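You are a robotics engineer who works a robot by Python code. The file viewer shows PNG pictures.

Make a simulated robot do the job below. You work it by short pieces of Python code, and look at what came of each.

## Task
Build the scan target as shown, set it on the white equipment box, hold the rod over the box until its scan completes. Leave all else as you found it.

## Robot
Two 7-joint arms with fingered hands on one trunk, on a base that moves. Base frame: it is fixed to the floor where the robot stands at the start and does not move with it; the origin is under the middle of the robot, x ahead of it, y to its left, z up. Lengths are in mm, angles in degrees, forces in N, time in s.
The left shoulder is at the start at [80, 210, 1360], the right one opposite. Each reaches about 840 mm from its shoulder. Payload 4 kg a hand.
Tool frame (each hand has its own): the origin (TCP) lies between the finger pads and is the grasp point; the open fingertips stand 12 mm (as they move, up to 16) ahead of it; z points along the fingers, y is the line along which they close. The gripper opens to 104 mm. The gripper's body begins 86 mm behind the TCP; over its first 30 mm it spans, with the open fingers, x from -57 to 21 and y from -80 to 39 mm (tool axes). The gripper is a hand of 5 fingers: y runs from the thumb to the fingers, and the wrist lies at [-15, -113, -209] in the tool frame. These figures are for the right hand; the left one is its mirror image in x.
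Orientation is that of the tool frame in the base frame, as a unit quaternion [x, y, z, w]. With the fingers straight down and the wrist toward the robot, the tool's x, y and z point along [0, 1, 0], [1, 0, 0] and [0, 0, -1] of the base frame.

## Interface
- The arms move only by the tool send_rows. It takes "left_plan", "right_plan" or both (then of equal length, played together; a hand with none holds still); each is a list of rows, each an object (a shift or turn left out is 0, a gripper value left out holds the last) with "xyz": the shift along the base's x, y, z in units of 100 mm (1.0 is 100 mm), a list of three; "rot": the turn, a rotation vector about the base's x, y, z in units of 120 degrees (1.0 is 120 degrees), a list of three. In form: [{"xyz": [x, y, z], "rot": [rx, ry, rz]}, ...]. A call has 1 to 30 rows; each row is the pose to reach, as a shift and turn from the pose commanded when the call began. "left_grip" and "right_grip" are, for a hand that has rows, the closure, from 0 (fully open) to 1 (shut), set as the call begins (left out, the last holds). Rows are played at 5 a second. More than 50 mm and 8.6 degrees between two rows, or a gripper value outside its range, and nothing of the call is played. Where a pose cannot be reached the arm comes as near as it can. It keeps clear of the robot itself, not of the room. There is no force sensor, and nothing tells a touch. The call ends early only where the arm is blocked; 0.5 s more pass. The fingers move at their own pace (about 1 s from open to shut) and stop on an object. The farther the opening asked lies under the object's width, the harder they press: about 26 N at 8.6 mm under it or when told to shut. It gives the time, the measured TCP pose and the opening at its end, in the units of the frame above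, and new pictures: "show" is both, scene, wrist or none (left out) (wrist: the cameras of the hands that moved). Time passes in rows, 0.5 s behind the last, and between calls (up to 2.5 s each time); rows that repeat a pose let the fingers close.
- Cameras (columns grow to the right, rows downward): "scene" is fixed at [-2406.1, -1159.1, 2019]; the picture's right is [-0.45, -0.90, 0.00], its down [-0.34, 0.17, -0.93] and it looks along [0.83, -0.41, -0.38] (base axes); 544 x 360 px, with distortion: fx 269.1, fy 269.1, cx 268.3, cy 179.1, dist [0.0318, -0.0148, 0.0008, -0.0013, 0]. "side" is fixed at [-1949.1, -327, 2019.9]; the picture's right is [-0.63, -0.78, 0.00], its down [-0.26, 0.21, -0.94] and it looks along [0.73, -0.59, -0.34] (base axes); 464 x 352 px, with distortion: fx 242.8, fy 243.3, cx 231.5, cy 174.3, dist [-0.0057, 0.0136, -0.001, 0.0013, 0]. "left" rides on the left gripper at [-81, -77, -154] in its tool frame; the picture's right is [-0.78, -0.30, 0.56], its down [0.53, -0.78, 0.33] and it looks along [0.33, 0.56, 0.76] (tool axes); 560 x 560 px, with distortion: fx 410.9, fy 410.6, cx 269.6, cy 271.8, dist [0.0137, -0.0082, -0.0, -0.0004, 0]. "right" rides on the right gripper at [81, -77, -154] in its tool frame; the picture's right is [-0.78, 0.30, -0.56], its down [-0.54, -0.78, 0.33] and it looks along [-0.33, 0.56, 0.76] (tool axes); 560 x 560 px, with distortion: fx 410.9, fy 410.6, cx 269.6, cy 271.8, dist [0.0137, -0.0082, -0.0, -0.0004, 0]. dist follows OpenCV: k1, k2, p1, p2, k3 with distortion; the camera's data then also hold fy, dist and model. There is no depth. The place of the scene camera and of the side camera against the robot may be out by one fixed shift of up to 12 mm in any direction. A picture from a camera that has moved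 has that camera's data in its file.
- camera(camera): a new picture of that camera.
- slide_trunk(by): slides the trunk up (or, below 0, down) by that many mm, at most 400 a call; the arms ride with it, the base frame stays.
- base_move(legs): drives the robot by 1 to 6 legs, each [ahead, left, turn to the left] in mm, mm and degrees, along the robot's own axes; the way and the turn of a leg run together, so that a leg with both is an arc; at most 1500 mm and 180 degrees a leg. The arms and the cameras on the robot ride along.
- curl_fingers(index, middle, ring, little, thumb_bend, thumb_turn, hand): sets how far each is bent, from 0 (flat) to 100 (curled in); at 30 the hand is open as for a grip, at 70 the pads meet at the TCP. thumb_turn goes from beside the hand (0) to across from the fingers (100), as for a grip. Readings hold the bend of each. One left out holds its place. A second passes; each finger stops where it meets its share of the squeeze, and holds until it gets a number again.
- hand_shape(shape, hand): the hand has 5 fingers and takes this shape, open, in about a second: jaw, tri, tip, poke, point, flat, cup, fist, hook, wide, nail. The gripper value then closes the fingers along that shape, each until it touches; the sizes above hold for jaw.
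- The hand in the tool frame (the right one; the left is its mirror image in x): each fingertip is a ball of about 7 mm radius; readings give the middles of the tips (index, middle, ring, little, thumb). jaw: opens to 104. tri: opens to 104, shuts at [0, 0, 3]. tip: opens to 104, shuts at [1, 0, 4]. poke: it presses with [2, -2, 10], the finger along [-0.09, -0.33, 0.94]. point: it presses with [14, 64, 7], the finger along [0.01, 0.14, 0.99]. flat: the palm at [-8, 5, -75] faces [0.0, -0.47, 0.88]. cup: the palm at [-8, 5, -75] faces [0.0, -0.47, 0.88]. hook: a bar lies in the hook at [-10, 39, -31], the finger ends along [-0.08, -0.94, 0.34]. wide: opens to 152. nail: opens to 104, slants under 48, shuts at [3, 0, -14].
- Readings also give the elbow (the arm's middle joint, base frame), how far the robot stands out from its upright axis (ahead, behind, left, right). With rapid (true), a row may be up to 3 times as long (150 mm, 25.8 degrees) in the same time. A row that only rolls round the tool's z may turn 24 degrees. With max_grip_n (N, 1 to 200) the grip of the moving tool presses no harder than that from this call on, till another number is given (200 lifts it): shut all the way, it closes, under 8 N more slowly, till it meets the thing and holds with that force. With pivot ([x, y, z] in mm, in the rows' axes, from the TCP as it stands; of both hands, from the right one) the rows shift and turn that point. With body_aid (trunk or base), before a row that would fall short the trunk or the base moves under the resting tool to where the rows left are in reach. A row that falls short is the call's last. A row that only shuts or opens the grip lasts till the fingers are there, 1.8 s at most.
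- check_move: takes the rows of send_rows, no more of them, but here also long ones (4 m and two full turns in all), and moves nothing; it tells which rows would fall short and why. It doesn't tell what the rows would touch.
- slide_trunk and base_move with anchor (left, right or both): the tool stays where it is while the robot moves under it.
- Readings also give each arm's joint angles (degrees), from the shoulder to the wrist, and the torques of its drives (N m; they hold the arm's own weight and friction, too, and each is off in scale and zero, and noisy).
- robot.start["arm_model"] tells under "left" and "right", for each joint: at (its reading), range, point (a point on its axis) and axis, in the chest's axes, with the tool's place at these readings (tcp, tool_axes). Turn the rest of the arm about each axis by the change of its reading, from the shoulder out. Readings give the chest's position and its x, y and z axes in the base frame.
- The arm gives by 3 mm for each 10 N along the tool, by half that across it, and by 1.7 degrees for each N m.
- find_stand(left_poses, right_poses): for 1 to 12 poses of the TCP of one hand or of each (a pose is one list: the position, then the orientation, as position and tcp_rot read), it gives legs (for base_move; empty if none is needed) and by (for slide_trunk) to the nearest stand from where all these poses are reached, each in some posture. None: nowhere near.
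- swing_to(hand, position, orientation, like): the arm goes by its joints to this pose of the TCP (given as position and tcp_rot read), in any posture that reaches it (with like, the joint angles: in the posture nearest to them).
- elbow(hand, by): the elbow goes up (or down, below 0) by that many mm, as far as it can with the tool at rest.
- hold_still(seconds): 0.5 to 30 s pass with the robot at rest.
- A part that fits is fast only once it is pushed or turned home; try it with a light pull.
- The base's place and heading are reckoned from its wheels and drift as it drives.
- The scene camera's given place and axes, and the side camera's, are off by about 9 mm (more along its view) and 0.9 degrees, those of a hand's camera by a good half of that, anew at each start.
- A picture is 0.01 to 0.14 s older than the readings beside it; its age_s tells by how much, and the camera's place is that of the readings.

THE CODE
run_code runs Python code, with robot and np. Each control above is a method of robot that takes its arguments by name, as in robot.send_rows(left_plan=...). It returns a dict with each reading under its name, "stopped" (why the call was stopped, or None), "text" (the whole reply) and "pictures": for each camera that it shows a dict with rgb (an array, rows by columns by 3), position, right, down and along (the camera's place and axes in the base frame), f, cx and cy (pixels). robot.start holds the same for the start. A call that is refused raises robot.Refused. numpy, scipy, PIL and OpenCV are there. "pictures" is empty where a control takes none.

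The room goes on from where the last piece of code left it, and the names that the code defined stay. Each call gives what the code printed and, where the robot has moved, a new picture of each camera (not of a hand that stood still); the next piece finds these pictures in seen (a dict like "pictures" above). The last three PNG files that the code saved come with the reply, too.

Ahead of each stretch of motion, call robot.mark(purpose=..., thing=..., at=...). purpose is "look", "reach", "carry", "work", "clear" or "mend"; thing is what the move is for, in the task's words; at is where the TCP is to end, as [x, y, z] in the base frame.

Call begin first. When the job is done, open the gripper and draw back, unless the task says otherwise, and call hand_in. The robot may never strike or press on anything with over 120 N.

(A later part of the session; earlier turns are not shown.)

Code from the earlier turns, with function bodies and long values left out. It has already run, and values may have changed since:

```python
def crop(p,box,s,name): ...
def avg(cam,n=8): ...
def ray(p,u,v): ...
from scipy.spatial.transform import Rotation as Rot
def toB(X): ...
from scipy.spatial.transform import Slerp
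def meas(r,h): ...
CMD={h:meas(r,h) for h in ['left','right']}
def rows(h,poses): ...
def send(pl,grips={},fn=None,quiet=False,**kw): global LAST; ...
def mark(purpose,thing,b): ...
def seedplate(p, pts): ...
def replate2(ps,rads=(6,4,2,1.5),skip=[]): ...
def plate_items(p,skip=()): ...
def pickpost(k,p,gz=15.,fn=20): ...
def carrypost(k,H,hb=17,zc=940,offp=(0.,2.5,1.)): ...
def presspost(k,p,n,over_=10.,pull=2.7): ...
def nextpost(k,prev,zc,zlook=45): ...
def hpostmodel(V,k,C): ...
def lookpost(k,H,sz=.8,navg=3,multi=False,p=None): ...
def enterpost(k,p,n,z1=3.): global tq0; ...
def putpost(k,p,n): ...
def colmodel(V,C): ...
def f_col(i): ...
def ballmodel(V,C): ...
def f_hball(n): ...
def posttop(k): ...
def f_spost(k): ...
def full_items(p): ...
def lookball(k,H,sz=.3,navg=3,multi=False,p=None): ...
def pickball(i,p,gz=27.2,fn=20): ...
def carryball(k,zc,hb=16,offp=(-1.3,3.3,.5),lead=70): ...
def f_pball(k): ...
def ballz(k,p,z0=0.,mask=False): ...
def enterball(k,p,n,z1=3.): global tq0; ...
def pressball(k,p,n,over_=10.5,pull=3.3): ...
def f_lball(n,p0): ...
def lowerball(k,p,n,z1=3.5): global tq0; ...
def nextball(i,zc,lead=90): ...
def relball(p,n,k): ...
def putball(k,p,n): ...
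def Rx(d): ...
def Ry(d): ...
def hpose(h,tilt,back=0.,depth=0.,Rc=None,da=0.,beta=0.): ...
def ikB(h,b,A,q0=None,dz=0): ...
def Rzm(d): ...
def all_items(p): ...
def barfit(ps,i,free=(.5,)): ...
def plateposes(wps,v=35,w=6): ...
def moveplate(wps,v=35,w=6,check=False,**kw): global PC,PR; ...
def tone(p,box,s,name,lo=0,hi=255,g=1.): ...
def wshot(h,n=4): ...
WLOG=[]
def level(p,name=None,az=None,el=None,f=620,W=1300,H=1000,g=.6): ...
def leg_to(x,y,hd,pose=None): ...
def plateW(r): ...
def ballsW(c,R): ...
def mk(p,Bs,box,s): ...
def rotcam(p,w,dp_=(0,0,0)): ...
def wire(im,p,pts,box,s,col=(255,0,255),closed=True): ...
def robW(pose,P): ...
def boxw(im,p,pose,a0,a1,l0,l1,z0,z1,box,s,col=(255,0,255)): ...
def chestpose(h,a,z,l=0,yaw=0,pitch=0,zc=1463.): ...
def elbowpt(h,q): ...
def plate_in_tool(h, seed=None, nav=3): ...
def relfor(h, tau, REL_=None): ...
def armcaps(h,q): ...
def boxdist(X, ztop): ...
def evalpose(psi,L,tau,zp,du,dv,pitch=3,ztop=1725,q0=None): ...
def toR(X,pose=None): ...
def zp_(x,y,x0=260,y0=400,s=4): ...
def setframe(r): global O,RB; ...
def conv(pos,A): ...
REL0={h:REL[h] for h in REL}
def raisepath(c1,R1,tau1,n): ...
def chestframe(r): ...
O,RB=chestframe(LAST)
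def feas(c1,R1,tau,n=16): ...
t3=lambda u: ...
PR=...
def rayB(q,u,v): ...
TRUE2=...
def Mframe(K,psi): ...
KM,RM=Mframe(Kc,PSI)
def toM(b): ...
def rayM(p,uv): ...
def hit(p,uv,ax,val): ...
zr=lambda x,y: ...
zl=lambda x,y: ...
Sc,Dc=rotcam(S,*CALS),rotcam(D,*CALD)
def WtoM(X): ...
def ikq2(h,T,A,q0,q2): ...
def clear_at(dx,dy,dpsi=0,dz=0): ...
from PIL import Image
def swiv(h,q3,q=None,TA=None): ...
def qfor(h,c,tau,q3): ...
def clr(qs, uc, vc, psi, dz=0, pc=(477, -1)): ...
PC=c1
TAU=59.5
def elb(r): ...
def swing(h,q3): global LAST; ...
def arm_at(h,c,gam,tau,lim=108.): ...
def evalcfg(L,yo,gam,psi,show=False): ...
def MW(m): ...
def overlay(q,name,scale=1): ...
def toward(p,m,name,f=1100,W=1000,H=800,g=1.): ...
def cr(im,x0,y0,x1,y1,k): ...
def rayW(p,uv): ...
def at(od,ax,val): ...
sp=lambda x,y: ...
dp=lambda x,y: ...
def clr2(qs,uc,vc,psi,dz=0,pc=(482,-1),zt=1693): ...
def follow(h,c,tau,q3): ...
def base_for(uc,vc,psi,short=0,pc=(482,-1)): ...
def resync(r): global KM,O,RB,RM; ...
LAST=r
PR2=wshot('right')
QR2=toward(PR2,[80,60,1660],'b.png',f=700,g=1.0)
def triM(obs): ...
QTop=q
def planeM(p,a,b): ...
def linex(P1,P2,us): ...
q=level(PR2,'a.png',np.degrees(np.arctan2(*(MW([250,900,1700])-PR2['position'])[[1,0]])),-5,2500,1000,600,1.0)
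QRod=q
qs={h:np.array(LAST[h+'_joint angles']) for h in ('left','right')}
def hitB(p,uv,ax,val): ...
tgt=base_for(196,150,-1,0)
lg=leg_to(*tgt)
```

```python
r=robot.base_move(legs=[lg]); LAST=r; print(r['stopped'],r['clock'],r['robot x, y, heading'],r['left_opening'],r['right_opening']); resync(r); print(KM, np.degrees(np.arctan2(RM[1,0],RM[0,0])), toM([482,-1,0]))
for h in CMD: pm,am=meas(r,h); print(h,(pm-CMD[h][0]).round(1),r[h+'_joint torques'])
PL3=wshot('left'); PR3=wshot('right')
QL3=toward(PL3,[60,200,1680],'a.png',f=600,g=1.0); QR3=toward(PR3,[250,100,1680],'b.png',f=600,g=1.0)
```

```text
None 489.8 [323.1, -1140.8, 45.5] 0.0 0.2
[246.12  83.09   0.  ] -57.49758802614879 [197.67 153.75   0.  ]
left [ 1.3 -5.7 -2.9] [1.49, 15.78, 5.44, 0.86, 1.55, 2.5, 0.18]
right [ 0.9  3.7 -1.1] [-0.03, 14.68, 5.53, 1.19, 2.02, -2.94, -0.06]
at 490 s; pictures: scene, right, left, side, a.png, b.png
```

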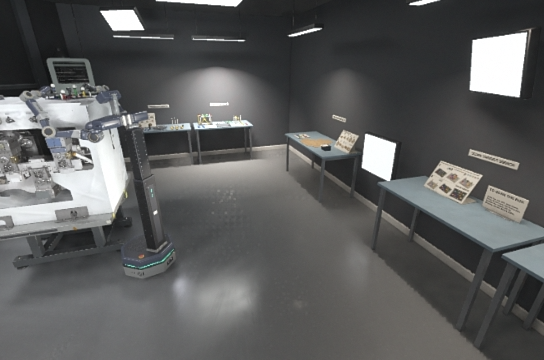

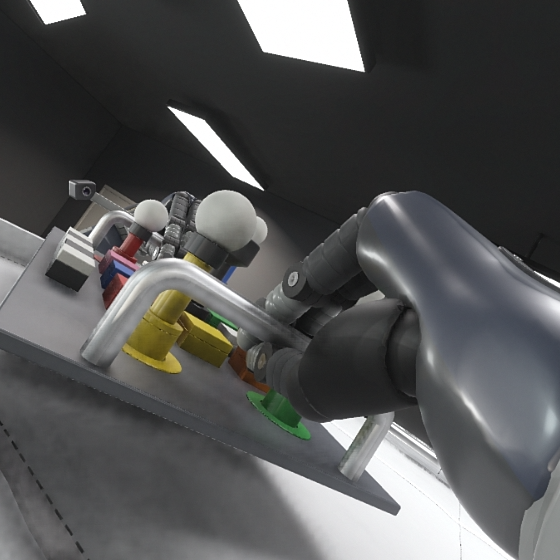

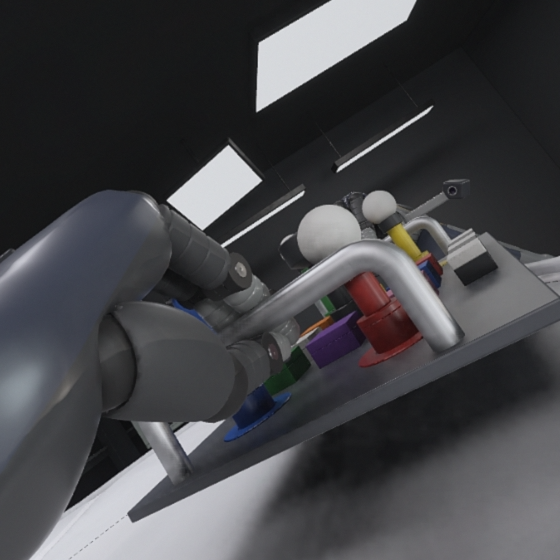

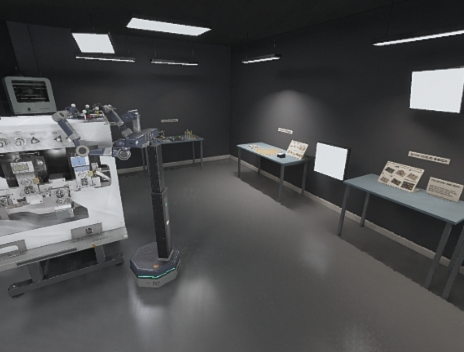

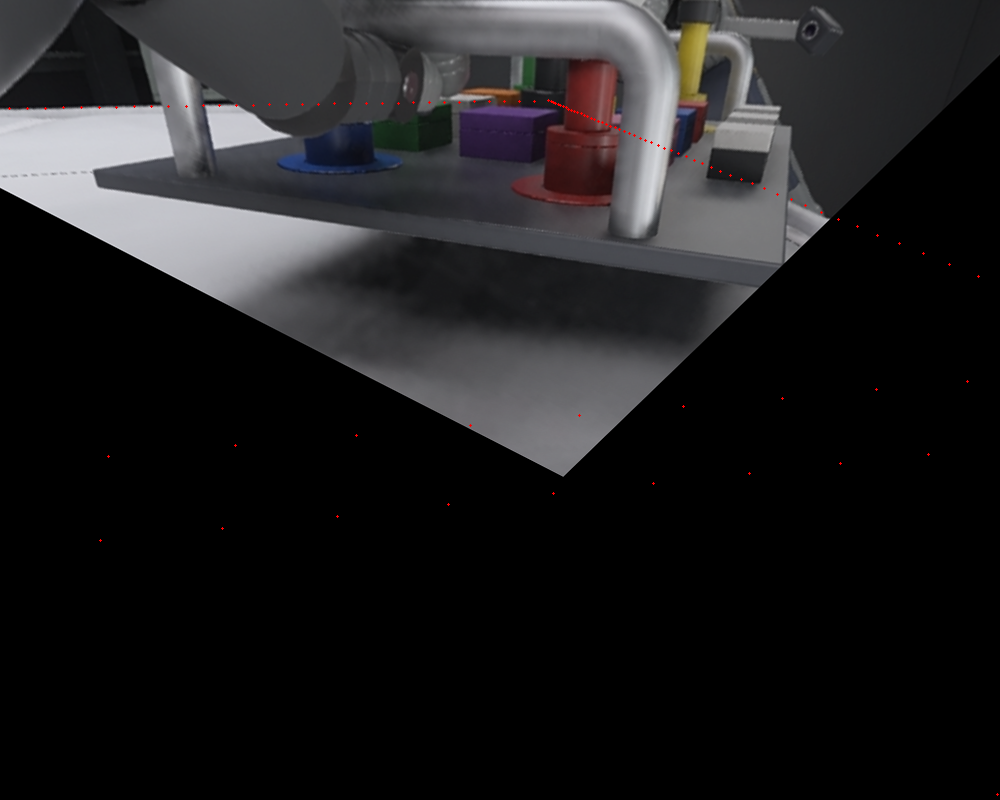

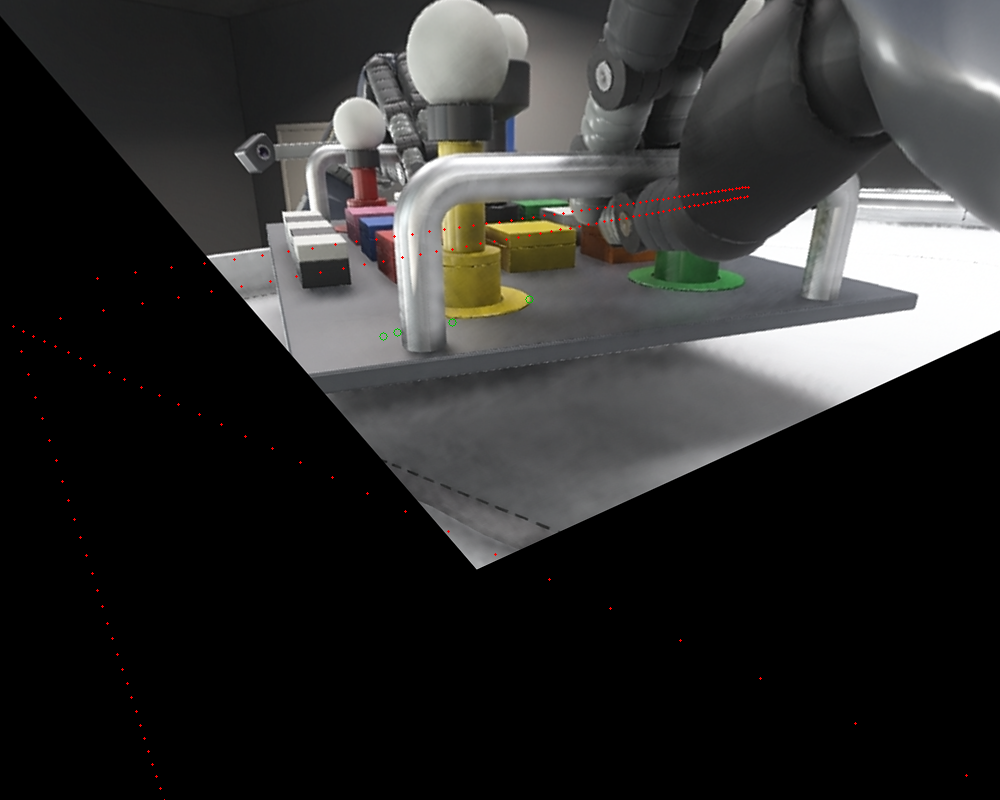

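```python
print('stitch',[at(rayM(QR3,uv),2,1685).tolist() for uv in ((390,463),(548,526))])
print('lip foot',[at(rayM(QR3,uv),2,1685).tolist() for uv in ((243,299),(273,295))],'lip top',[at(rayM(QR3,uv),0,-4).tolist() for uv in ((212,257),(268,250))])
print('left edge',[hitB(QL3,uv,1,149).tolist() for uv in ((97,186),(400,236),(757,286))],'right',[hitB(QR3,uv,1,-151).tolist() for uv in ((330,392),(640,346),(915,308))])
for a,l in ((-105,150),(-105,-150),(105,150),(105,-150)): print(toM([484+a,-1+l,0]).round())
qs={h:np.array(LAST[h+'_joint angles']) for h in ('left','right')}
print(clr2(qs,197.7,153.7,0,zt=1686))
sh=RM@[0,20,0]; c1=np.array([480+sh[0],sh[1],1727-36]); print(c1)
R1=Rx(-1.6)@Ry(1.0)@PR
pl_=raisepath(c1,R1,55,10)
for i,(pL,pR) in enumerate(zip(pl_['left'],pl_['right'])):
    k=(i+1)/10*3.5; pl_['left'][i]=(pL[0]-[0,k,0],pL[1]); pl_['right'][i]=(pR[0]+[0,k,0],pR[1])
print(pl_['left'][-1][0]-CMD['left'][0],pl_['right'][-1][0]-CMD['right'][0])
print(robot.check_move(left_plan=rows('left',pl_['left']),right_plan=rows('right',pl_['right']))['text'][:300])
```

```text
stitch [[261.0, 26.0, 1685.0], [322.0, 27.0, 1685.0]]
lip foot [[5.0, 129.0, 1685.0], [10.0, 149.0, 1685.0]] lip top [[-4.0, 117.0, 1714.0], [-4.0, 159.0, 1714.0]]
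left edge [[586.7, 149.0, 1732.9], [471.9, 149.0, 1729.7], [383.1, 149.0, 1729.1]] right [[390.3, -151.0, 1722.6], [481.1, -151.0, 1725.0], [595.9, -151.0, 1726.9]]
[ 16. 147.   0.]
[269. -14.   0.]
[129. 325.   0.]
[382. 163.   0.]
{'left': [(139, 95), (80, 29), (44, 119), (80, 146), (33, 134), (26, 126)], 'right': [(142, 438), (49, 344), (62, 282), (93, 382), (60, 247), (52, 278)]}
[ 496.87   10.75 1691.  ]
[ 17.62   8.68 -40.1 ] [ 17.59  15.13 -32.83]
every row is in reach
left fingertips at the last pose, as now bent (base frame): [[584.0, -697.0, 1729.0], [589.0, -678.0, 1725.0], [554.0, -632.0, 1762.0], [559.0, -620.0, 1764.0], [583.0, -689.0, 1728.0]]
right fingertips at the last pose, as now bent (base frame): [[751.0, -860.0, 1733.0], [768.
at 490 s; pictures: scene, side
```

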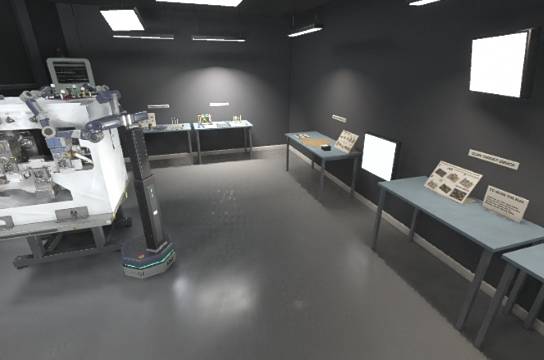

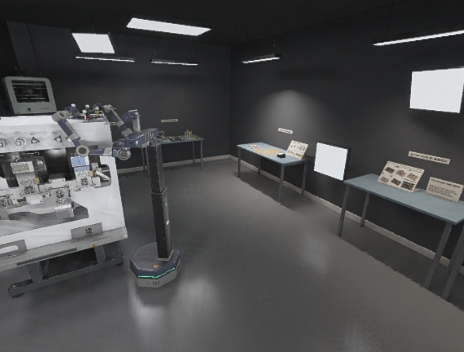

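```python
sh=RM@[6,22,0]; c1=np.array([480+sh[0],sh[1],1727-39.]); R1=Rx(-1.3)@Ry(1.0)@PR; n=10
wv=np.ones(n); wv[0]=wv[-1]=.45; wv[1]=wv[-2]=.85; us=np.cumsum(wv)/wv.sum(); sl=Slerp([0,1],Rot.from_matrix([PR,R1])); pl_={'left':[],'right':[]}
for u in us:
    ux=min(1,u*1.5); ux=ux*(2-ux); c=PC+(c1-PC)*[ux,ux,u]; R=sl([u]).as_matrix()[0]
    for h,s_ in (('left',1),('right',-1)): t,A=relfor(h,TAU+(55-TAU)*u,REL0); pl_[h].append((c+R@(t-[0,s_*3.5*u,0]),R@A))
mark('carry','scan target down onto the white equipment box',pl_['right'][-1][0])
r=send(pl_); PC,PR,TAU=c1,R1,55; elb(r); print(r['left_joint torques'],r['right_joint torques'])
PL4=wshot('left'); PR4=wshot('right')
QL4=toward(PL4,[100,230,1680],'a.png',f=700,g=1.0); QR4=toward(PR4,[250,100,1680],'b.png',f=700,g=1.0)
```

```text
left at [ 503.5  128.8 1729.9] err [-2.6 -2.9  2.5] rot err [-0.11 -0.09  0.11] open 0.0
right at [ 504.7 -120.1 1735.2] err [-1.   1.5  3.8] rot err [-0.13  0.08 -0.14] open 0.2
left [30.4, 99.5, -19.7, 50.2, 125.2, -85.9, -36.4] [ 327.  369. 1500.]
right [33.2, 104.6, -29.1, 47.1, -46.2, 84.4, 141.0] [ 313. -380. 1525.]
[-2.7, 17.58, 3.82, 3.09, 1.59, 2.36, 0.12] [-3.31, 16.0, 4.05, 2.94, 2.08, -2.91, -0.07]
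at 492 s; pictures: scene, right, left, side, a.png, b.png
```

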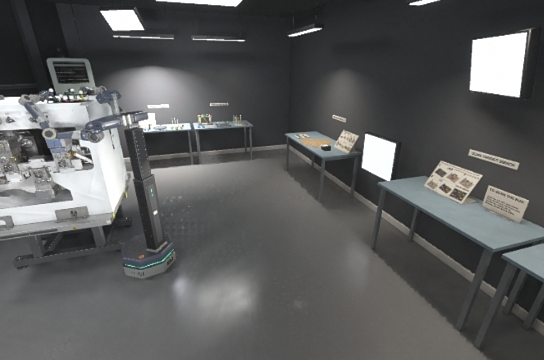

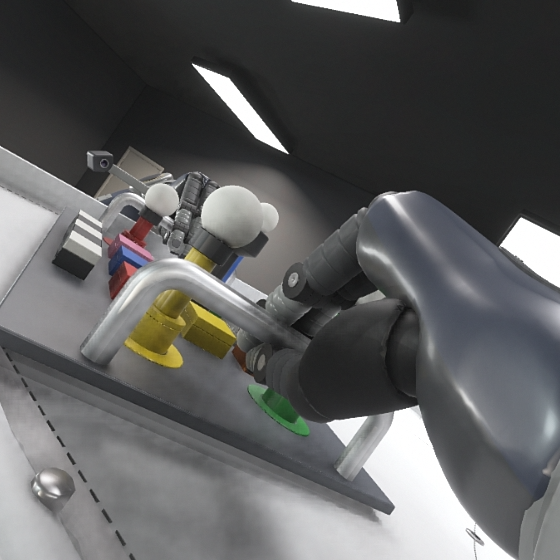

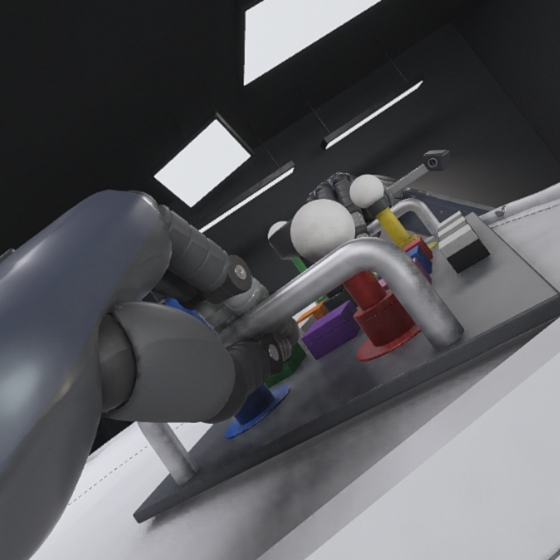

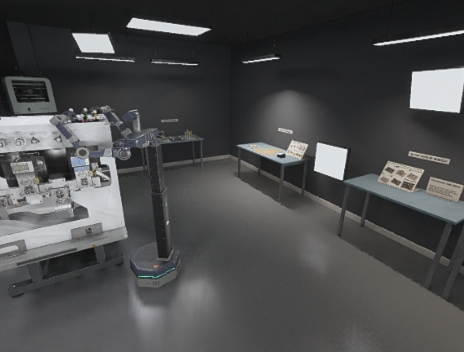

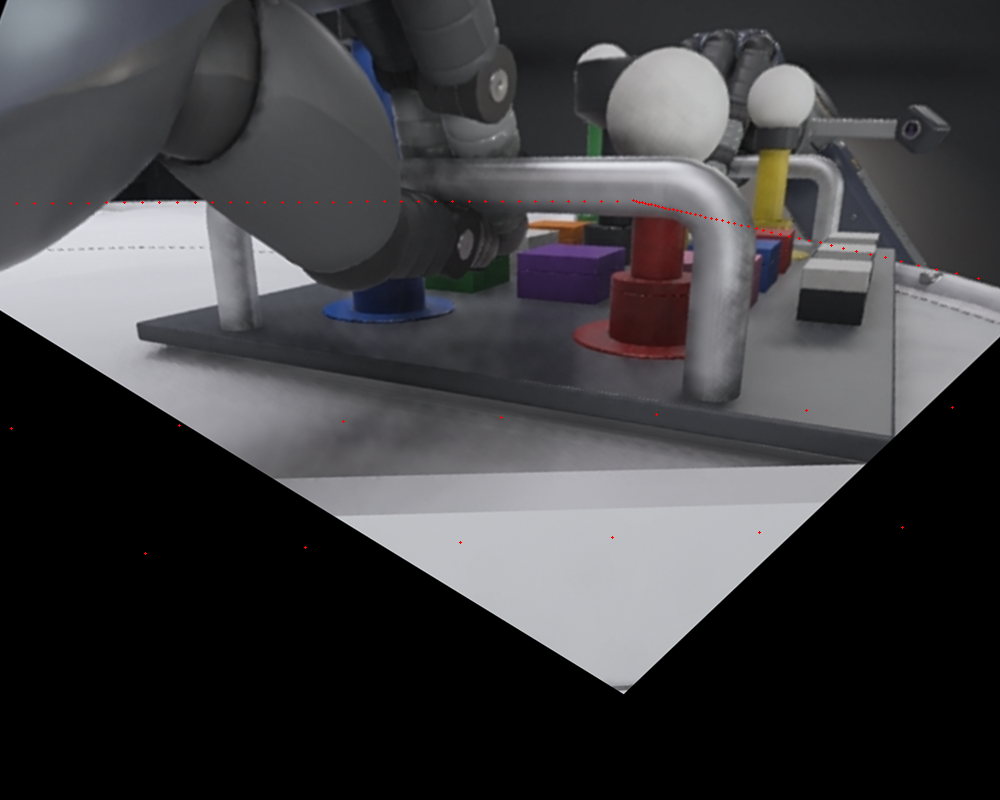

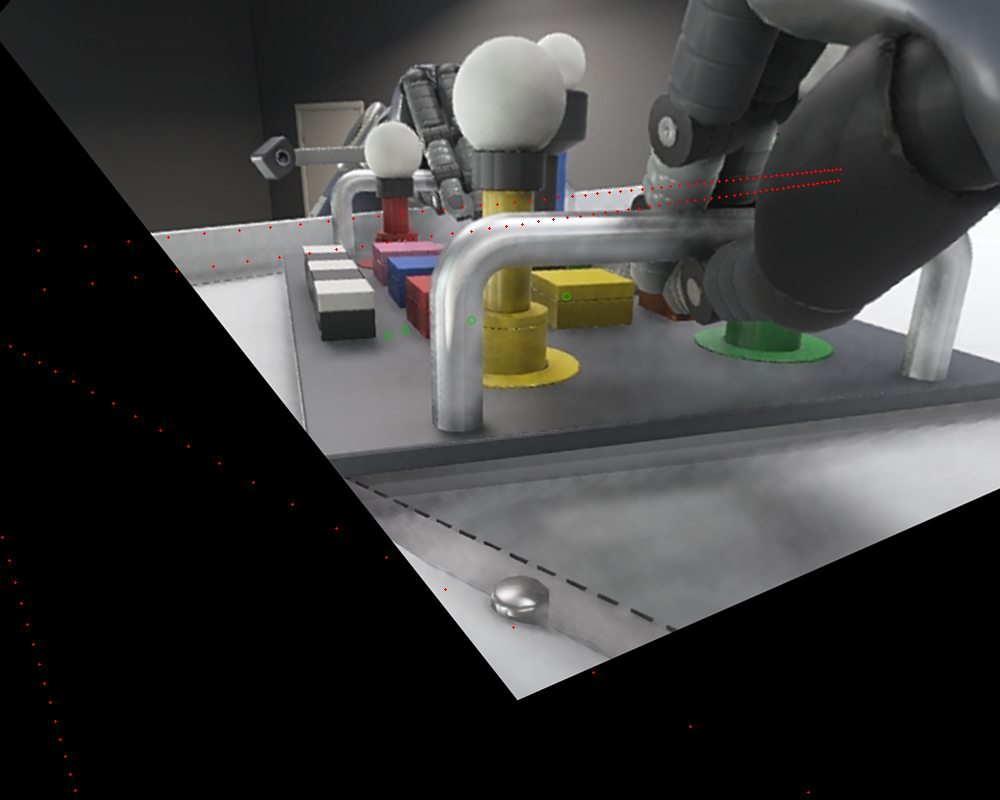

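```python
for y in (153,156):
    print('left edge',[hitB(QL4,uv,1,y).tolist() for uv in ((139,338),(500,402),(862,459))],'right',[hitB(QR4,uv,1,y-300).tolist() for uv in ((345,475),(700,432),(990,399))])
print('stitch',[at(rayM(QR4,uv),1,26).tolist() for uv in ((355,482),(675,630))])
print('lip foot',[at(rayM(QR4,uv),2,1685).tolist() for uv in ((195,285),(283,273))],'lip back top (left cam)',[at(rayM(QL4,uv),2,1707).tolist() for uv in ((290,478),(860,464),(345,515),(820,503))])
def down(dz,n=3):
    global PC
    pl_={h:[(CMD[h][0]-[0,0,dz*(i+1)/n],CMD[h][1]) for i in range(n)] for h in CMD}; r=send(pl_); PC=PC-[0,0,dz]; print(r['left_joint torques'],r['right_joint torques']); return r
r=down(7)
PL5=wshot('left'); PR5=wshot('right')
QL5=toward(PL5,[100,230,1680],'a.png',f=700,g=1.0); QR5=toward(PR5,[250,100,1680],'b.png',f=700,g=1.0)
```

```text
left edge [[608.1, 153.0, 1691.3], [477.0, 153.0, 1691.5], [401.4, 153.0, 1693.1]] right [[408.0, -147.0, 1695.0], [495.2, -147.0, 1694.4], [589.7, -147.0, 1693.1]]
left edge [[603.5, 156.0, 1692.4], [475.4, 156.0, 1692.7], [401.4, 156.0, 1694.2]] right [[408.2, -144.0, 1693.5], [497.2, -144.0, 1692.9], [593.7, -144.0, 1691.6]]
stitch [[266.0, 26.0, 1683.0], [354.0, 26.0, 1684.0]]
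lip foot [[6.0, 117.0, 1685.0], [11.0, 171.0, 1685.0]] lip back top (left cam) [[-7.0, 264.0, 1707.0], [-7.0, 190.0, 1707.0], [-17.0, 255.0, 1707.0], [-18.0, 200.0, 1707.0]]
left at [ 503.4  127.4 1725.1] err [-2.7 -4.3  4.7] rot err [-0.14 -0.19  0.16] open 0.0
right at [ 503.7 -119.5 1730.5] err [-2.1  2.2  6.1] rot err [-0.07  0.1   0.04] open 0.2
[-0.91, 14.04, 2.29, 2.53, 0.69, 0.55, 0.03] [-2.31, 13.48, 2.28, 2.51, 0.96, -0.11, -0.18]
at 493 s; pictures: scene, right, left, side, a.png, b.png
```

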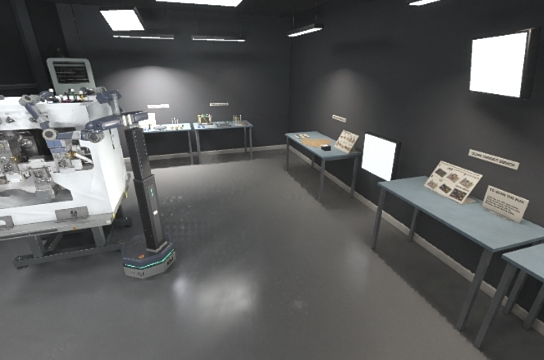

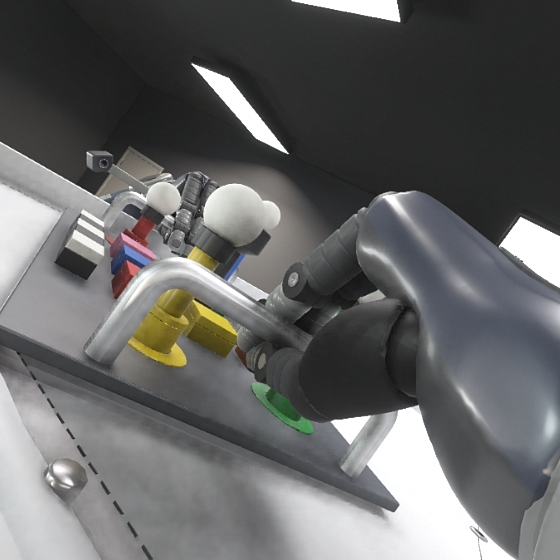

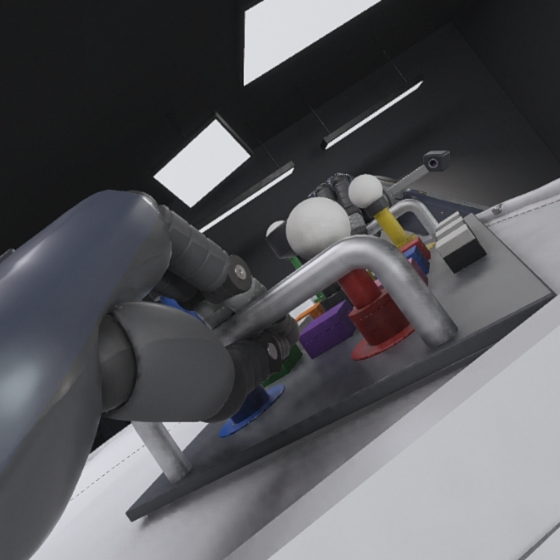

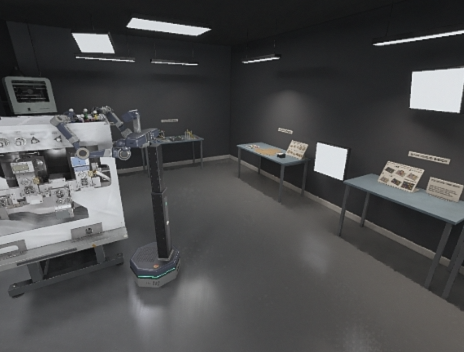

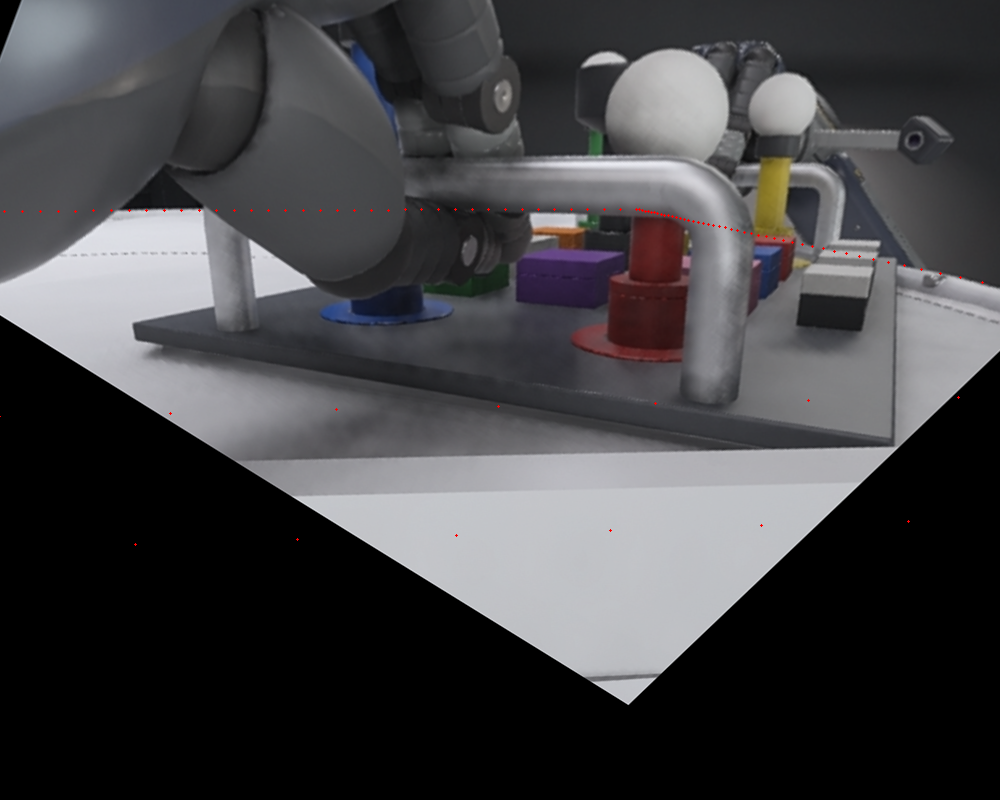

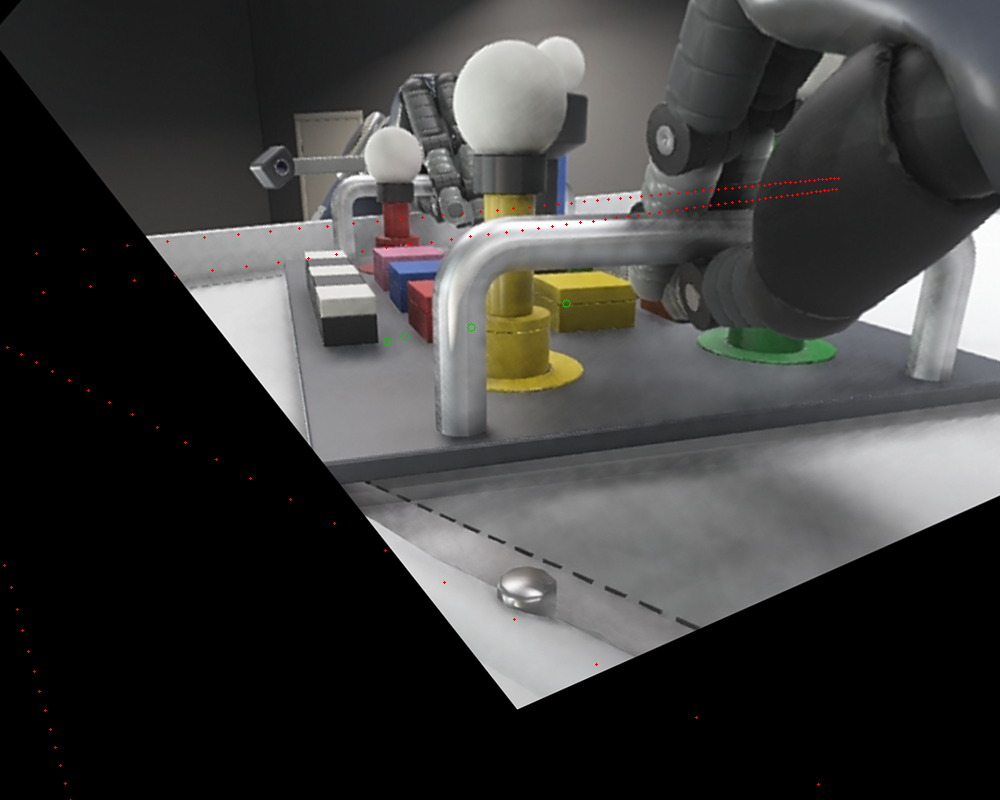

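```python
def az_to(p,m): d=MW(m)-p['position']; return np.degrees(np.arctan2(d[1],d[0]))
QRod3=level(PR3,'a.png',az_to(PR3,[400,900,1700]),-5,2500,1000,500,1.6)
def retr(d,el,n=5):
    wv=np.ones(n); wv[0]=wv[-1]=.5; us=np.cumsum(wv)/wv.sum(); e=np.radians(el)
    return {h:[(CMD[h][0]+u*d*np.array([0,s_*np.cos(e),np.sin(e)])+[0,0,4*min(1,u*3)],CMD[h][1]) for u in us] for h,s_ in (('left',1),('right',-1))}
pl_=retr(50,30); print(robot.check_move(left_plan=rows('left',pl_['left']),right_plan=rows('right',pl_['right']))['text'][:300])
print(CMD['left'][1].round(2),CMD['right'][1].round(2))
```

```text
every row is in reach
left fingertips at the last pose, as now bent (base frame): [[560.0, -667.0, 1750.0], [564.0, -647.0, 1744.0], [530.0, -601.0, 1782.0], [534.0, -589.0, 1784.0], [558.0, -658.0, 1749.0]]
right fingertips at the last pose, as now bent (base frame): [[789.0, -889.0, 1751.0], [806.
[[ 0.99  0.04  0.1 ]
 [ 0.11 -0.56 -0.82]
 [ 0.02  0.83 -0.56]] [[-0.99  0.04  0.1 ]
 [ 0.1   0.59  0.8 ]
 [-0.02  0.8  -0.59]]
at 493 s; pictures: scene, side, a.png
```

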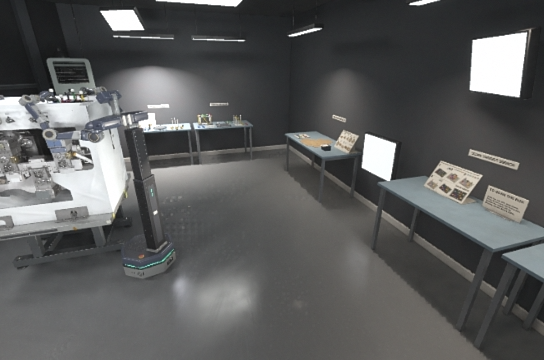

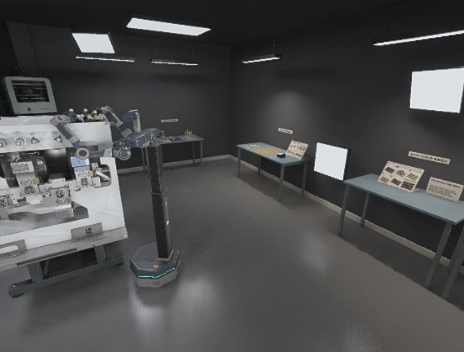

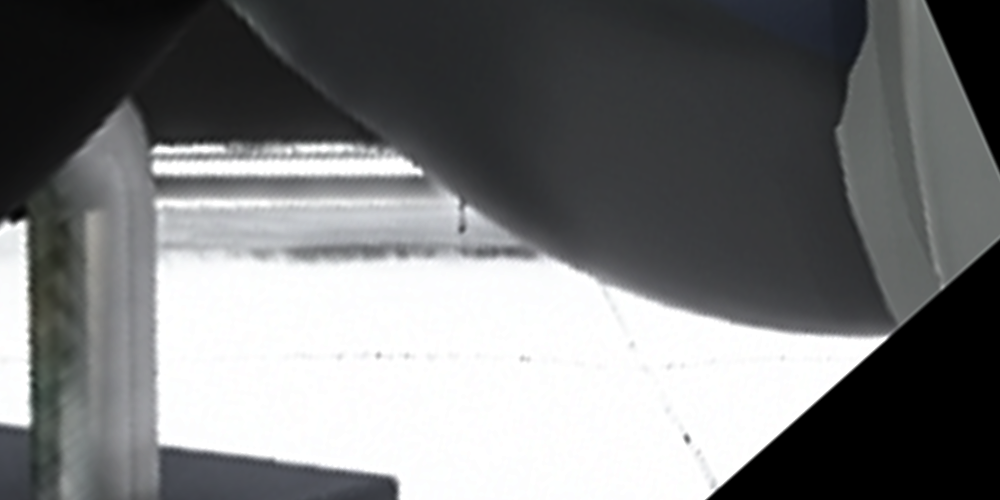

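```python
pl_=retr(50,30,6)
for h in pl_: pl_[h]=[(CMD[h][0]+[0,0,2],CMD[h][1]),(CMD[h][0]+[0,0,4],CMD[h][1]),(CMD[h][0]+[0,0,4],CMD[h][1])]+[(p+[0,0,max(0,4-(p[2]-CMD[h][0][2]))],a) for p,a in pl_[h]]
mark('clear','let go of the scan target on the box',pl_['right'][-1][0])
r=send(pl_,{'left':1-32/104,'right':1-32/104}); elb(r)
PL6=wshot('left'); PR6=wshot('right')
QL6=toward(PL6,[130,230,1700],'a.png',f=700,g=1.0); QR6=toward(PR6,[250,150,1700],'b.png',f=700,g=1.0)
```

```text
left at [ 503.1  169.8 1747.2] err [-3.  -5.2 -2.2] rot err [ 0.28 -0.23  0.1 ] open 32.1
right at [ 503.2 -162.5 1752.5] err [-2.5  2.4 -0.9] rot err [-0.5  -0.08 -0.05] open 32.1
left [32.4, 105.3, -18.3, 38.8, 127.0, -92.9, -39.8] [ 316.  373. 1528.]
right [29.4, 108.2, -13.8, 35.4, -60.1, 96.3, 141.0] [ 321. -357. 1543.]
at 497 s; pictures: scene, right, left, side, a.png, b.png
```

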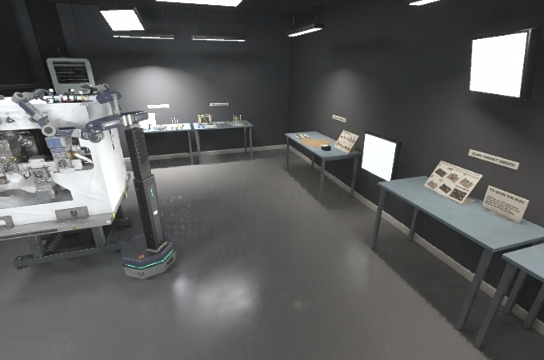

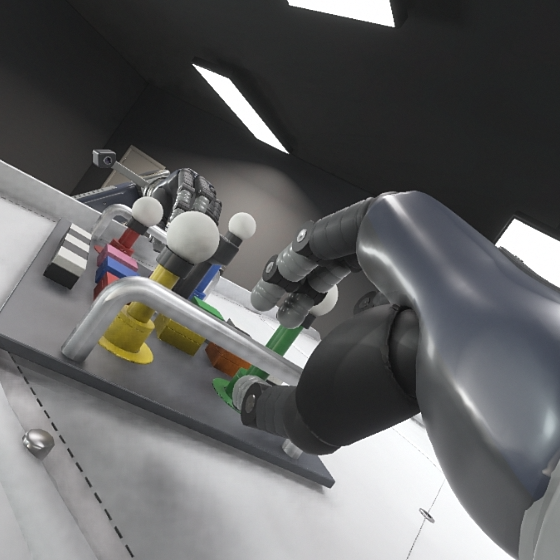

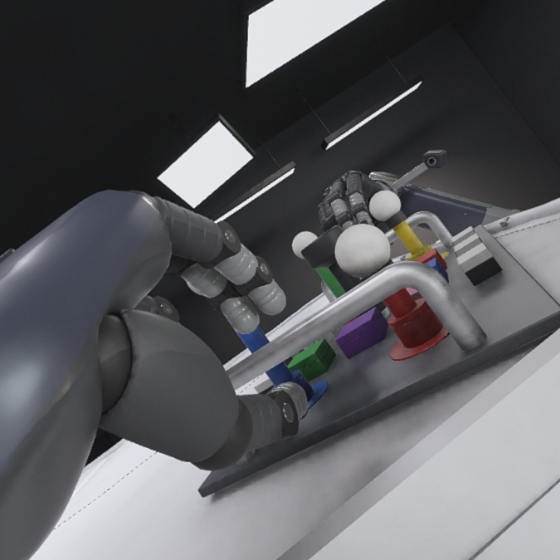

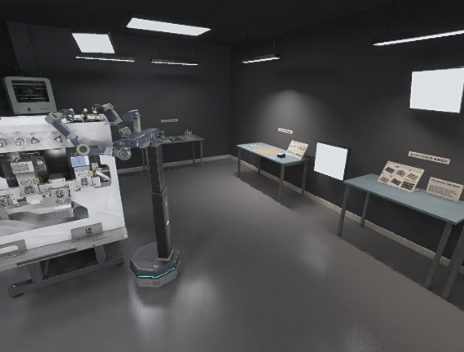

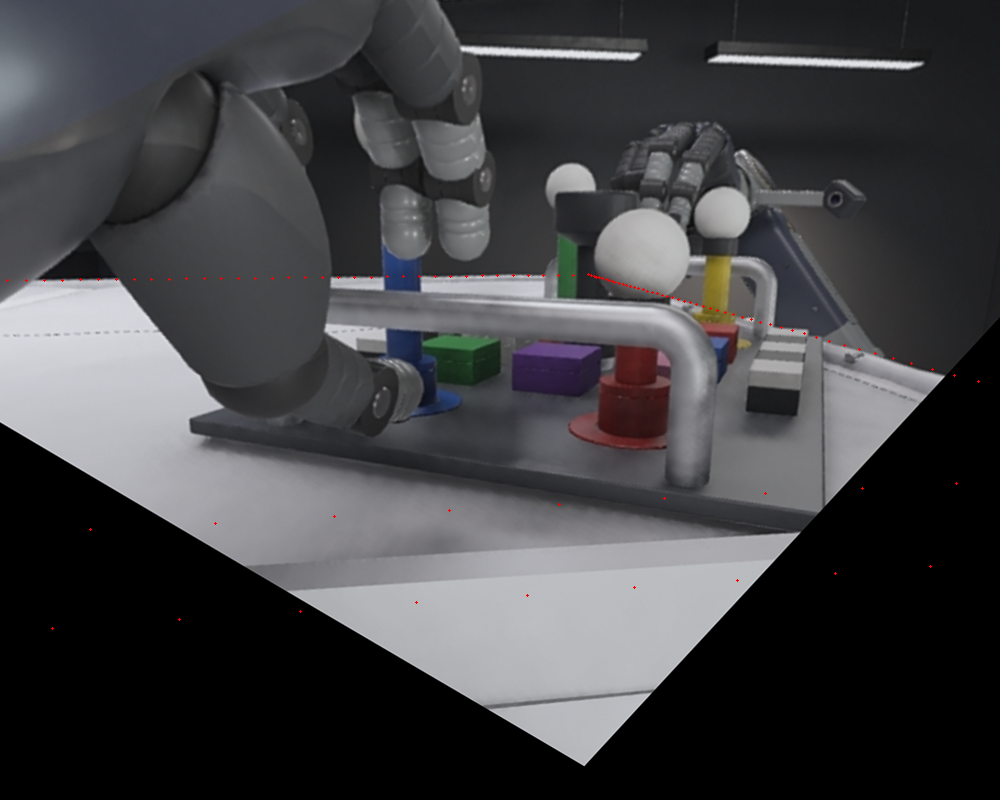

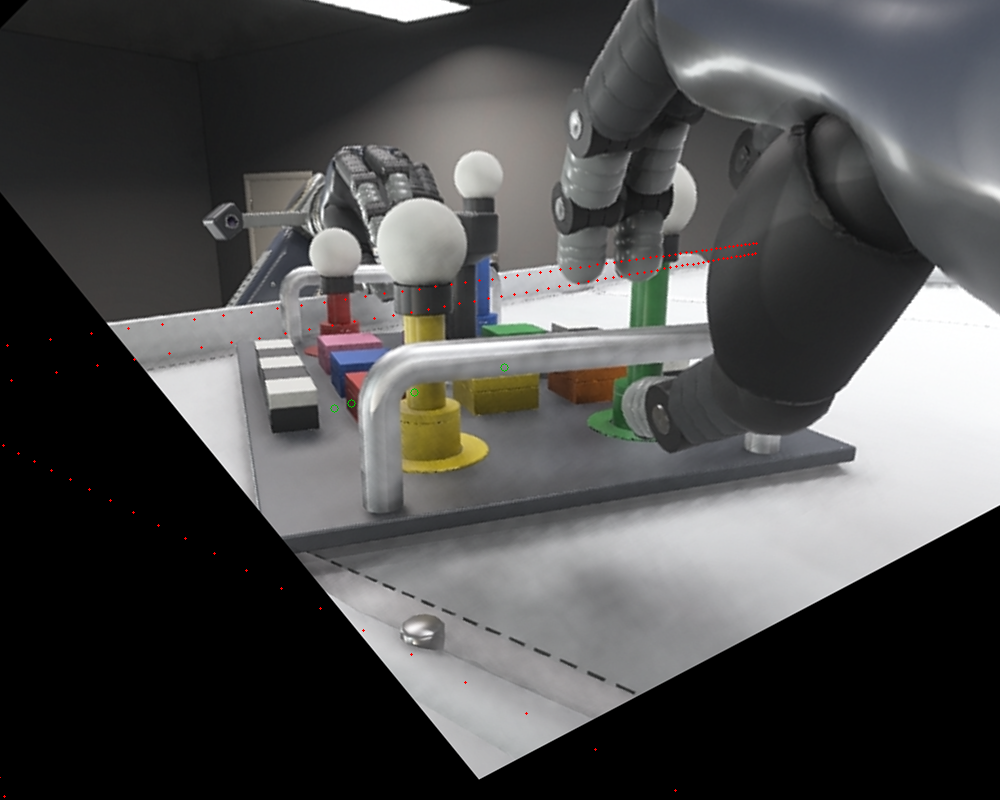

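```python
for z in (1685,1690):
    print(z,'pos2 bottom',[at(rayM(QRod,uv),2,z).tolist() for uv in ((475,267),(625,273))],'pos3 bottom',[at(rayM(QRod3,uv),2,z).tolist() for uv in ((165,254),(545,257))])
for v in (700,780,860):
    print(v,'handle tip',at(rayM(QRod,(313,222)),1,v),'collar',at(rayM(QRod,(450,222)),1,v),'body',at(rayM(QRod,(473,222)),1,v),'top/bot',at(rayM(QRod,(490,175)),1,v)[2],at(rayM(QRod,(490,267)),1,v)[2],'| pos3',at(rayM(QRod3,(200,146)),1,v),at(rayM(QRod3,(200,254)),1,v),'mark',at(rayM(QRod3,(462,215)),1,v),'| scene',at(rayW(Sc,(4,97.5)),1,v),at(rayW(Sc,(0,97.5)),1,v),'side',at(rayW(Dc,(1,118)),1,v))
sc=avg('scene',16); sd=avg('side',16); crop(sc,(0,85,40,110),24,'a.png'); crop(sd,(0,105,40,130),24,'b.png')
level(PR6,'c.png',az_to(PR6,[500,900,1700]),-3,1500,1000,500,1.6);
```

```text
1685 pos2 bottom [[230.0, 1017.0, 1685.0], [305.0, 982.0, 1685.0]] pos3 bottom [[259.0, 962.0, 1685.0], [419.0, 947.0, 1685.0]]
1690 pos2 bottom [[235.0, 950.0, 1690.0], [307.0, 917.0, 1690.0]] pos3 bottom [[266.0, 906.0, 1690.0], [418.0, 892.0, 1690.0]]
700 handle tip [ 193.  700. 1725.] collar [ 245.  700. 1725.] body [ 253.  700. 1725.] top/bot 1743.0 1709.0 | pos3 [ 304.  700. 1743.] [ 304.  700. 1708.] mark [ 387.  700. 1721.] | scene [ 323.  700. 1753.] [ 266.  700. 1759.] side [ -24.  700. 1786.]
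780 handle tip [ 182.  780. 1721.] collar [ 238.  780. 1721.] body [ 247.  780. 1721.] top/bot 1740.0 1703.0 | pos3 [ 295.  780. 1739.] [ 295.  780. 1701.] mark [ 386.  780. 1715.] | scene [ 484.  780. 1739.] [ 424.  780. 1745.] side [ 300.  780. 1754.]
860 handle tip [ 170.  860. 1716.] collar [ 231.  860. 1716.] body [ 241.  860. 1716.] top/bot 1737.0 1697.0 | pos3 [ 286.  860. 1735.] [ 285.  860. 1694.] mark [ 385.  860. 1709.] | scene [ 646.  860. 1726.] [ 583.  860. 1732.] side [ 623.  860. 1723.]
at 497 s; pictures: a.png, b.png, c.png
```

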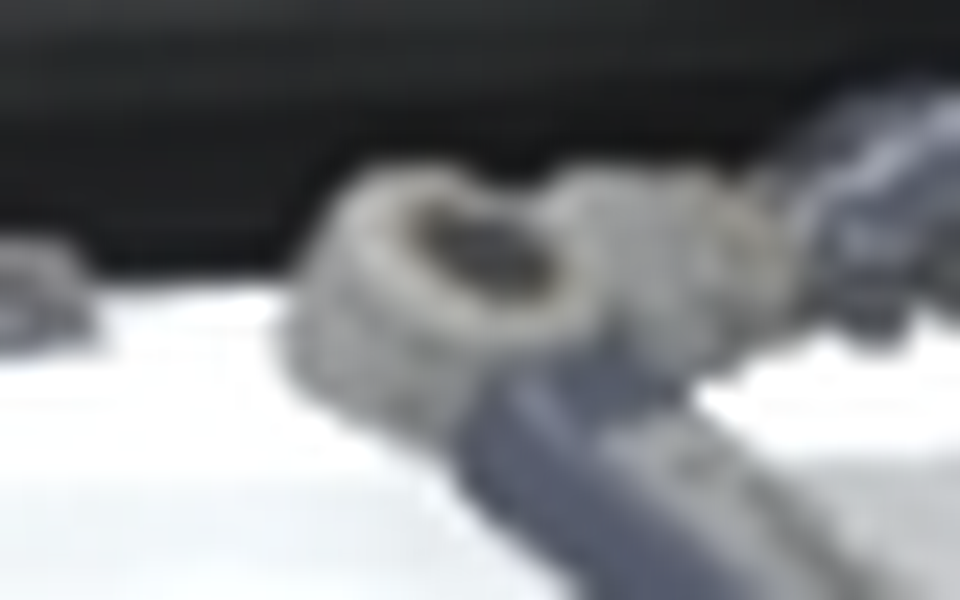

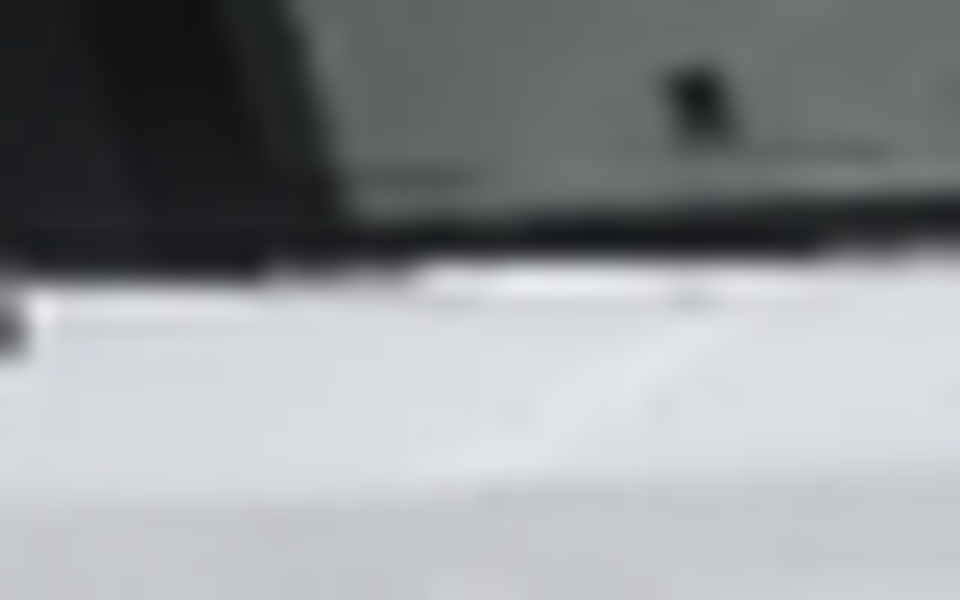

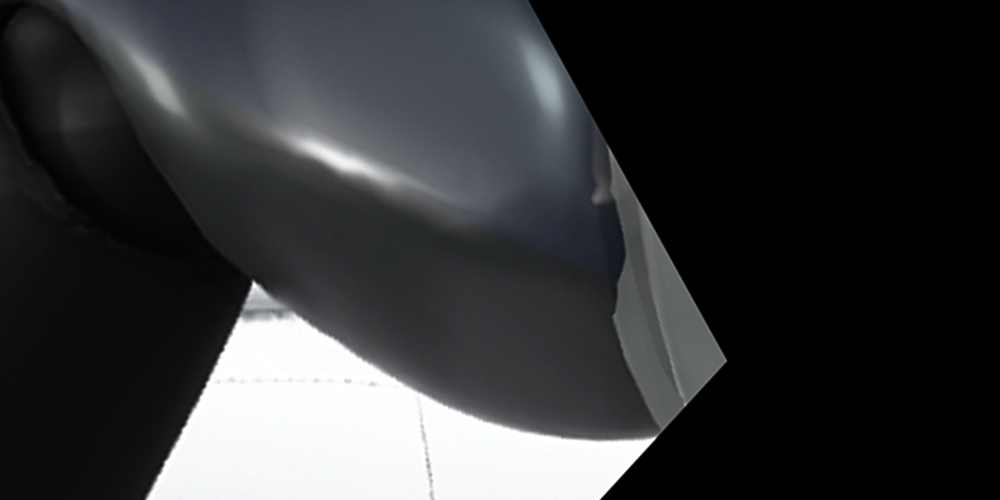

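```python
S=robot.start['pictures']; print(S.keys())
Image.fromarray(np.hstack([S['left']['rgb'],S['right']['rgb']])).save('a.png')
for h in ('left','right'): print(h,WtoM(np.array(S[h]['position'])).round(),np.round(S[h]['along'],2))
Image.fromarray(np.hstack([WLOG[5]['rgb'],WLOG[7]['rgb']])).save('b.png')
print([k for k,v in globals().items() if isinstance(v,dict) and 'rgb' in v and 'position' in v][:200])
```

```text
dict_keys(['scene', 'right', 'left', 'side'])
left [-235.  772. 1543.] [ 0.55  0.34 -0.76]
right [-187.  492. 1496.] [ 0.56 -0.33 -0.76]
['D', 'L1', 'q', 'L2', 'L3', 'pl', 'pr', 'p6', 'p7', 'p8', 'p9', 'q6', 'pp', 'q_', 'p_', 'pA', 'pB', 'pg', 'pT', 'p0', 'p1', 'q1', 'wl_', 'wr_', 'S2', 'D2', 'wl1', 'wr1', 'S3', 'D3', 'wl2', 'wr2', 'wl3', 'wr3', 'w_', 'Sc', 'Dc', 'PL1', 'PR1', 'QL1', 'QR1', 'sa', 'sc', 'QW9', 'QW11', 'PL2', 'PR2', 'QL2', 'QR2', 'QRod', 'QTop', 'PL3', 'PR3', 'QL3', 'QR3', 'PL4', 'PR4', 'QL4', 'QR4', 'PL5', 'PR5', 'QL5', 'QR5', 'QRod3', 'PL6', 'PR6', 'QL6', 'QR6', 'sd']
at 497 s; pictures: a.png, b.png
```

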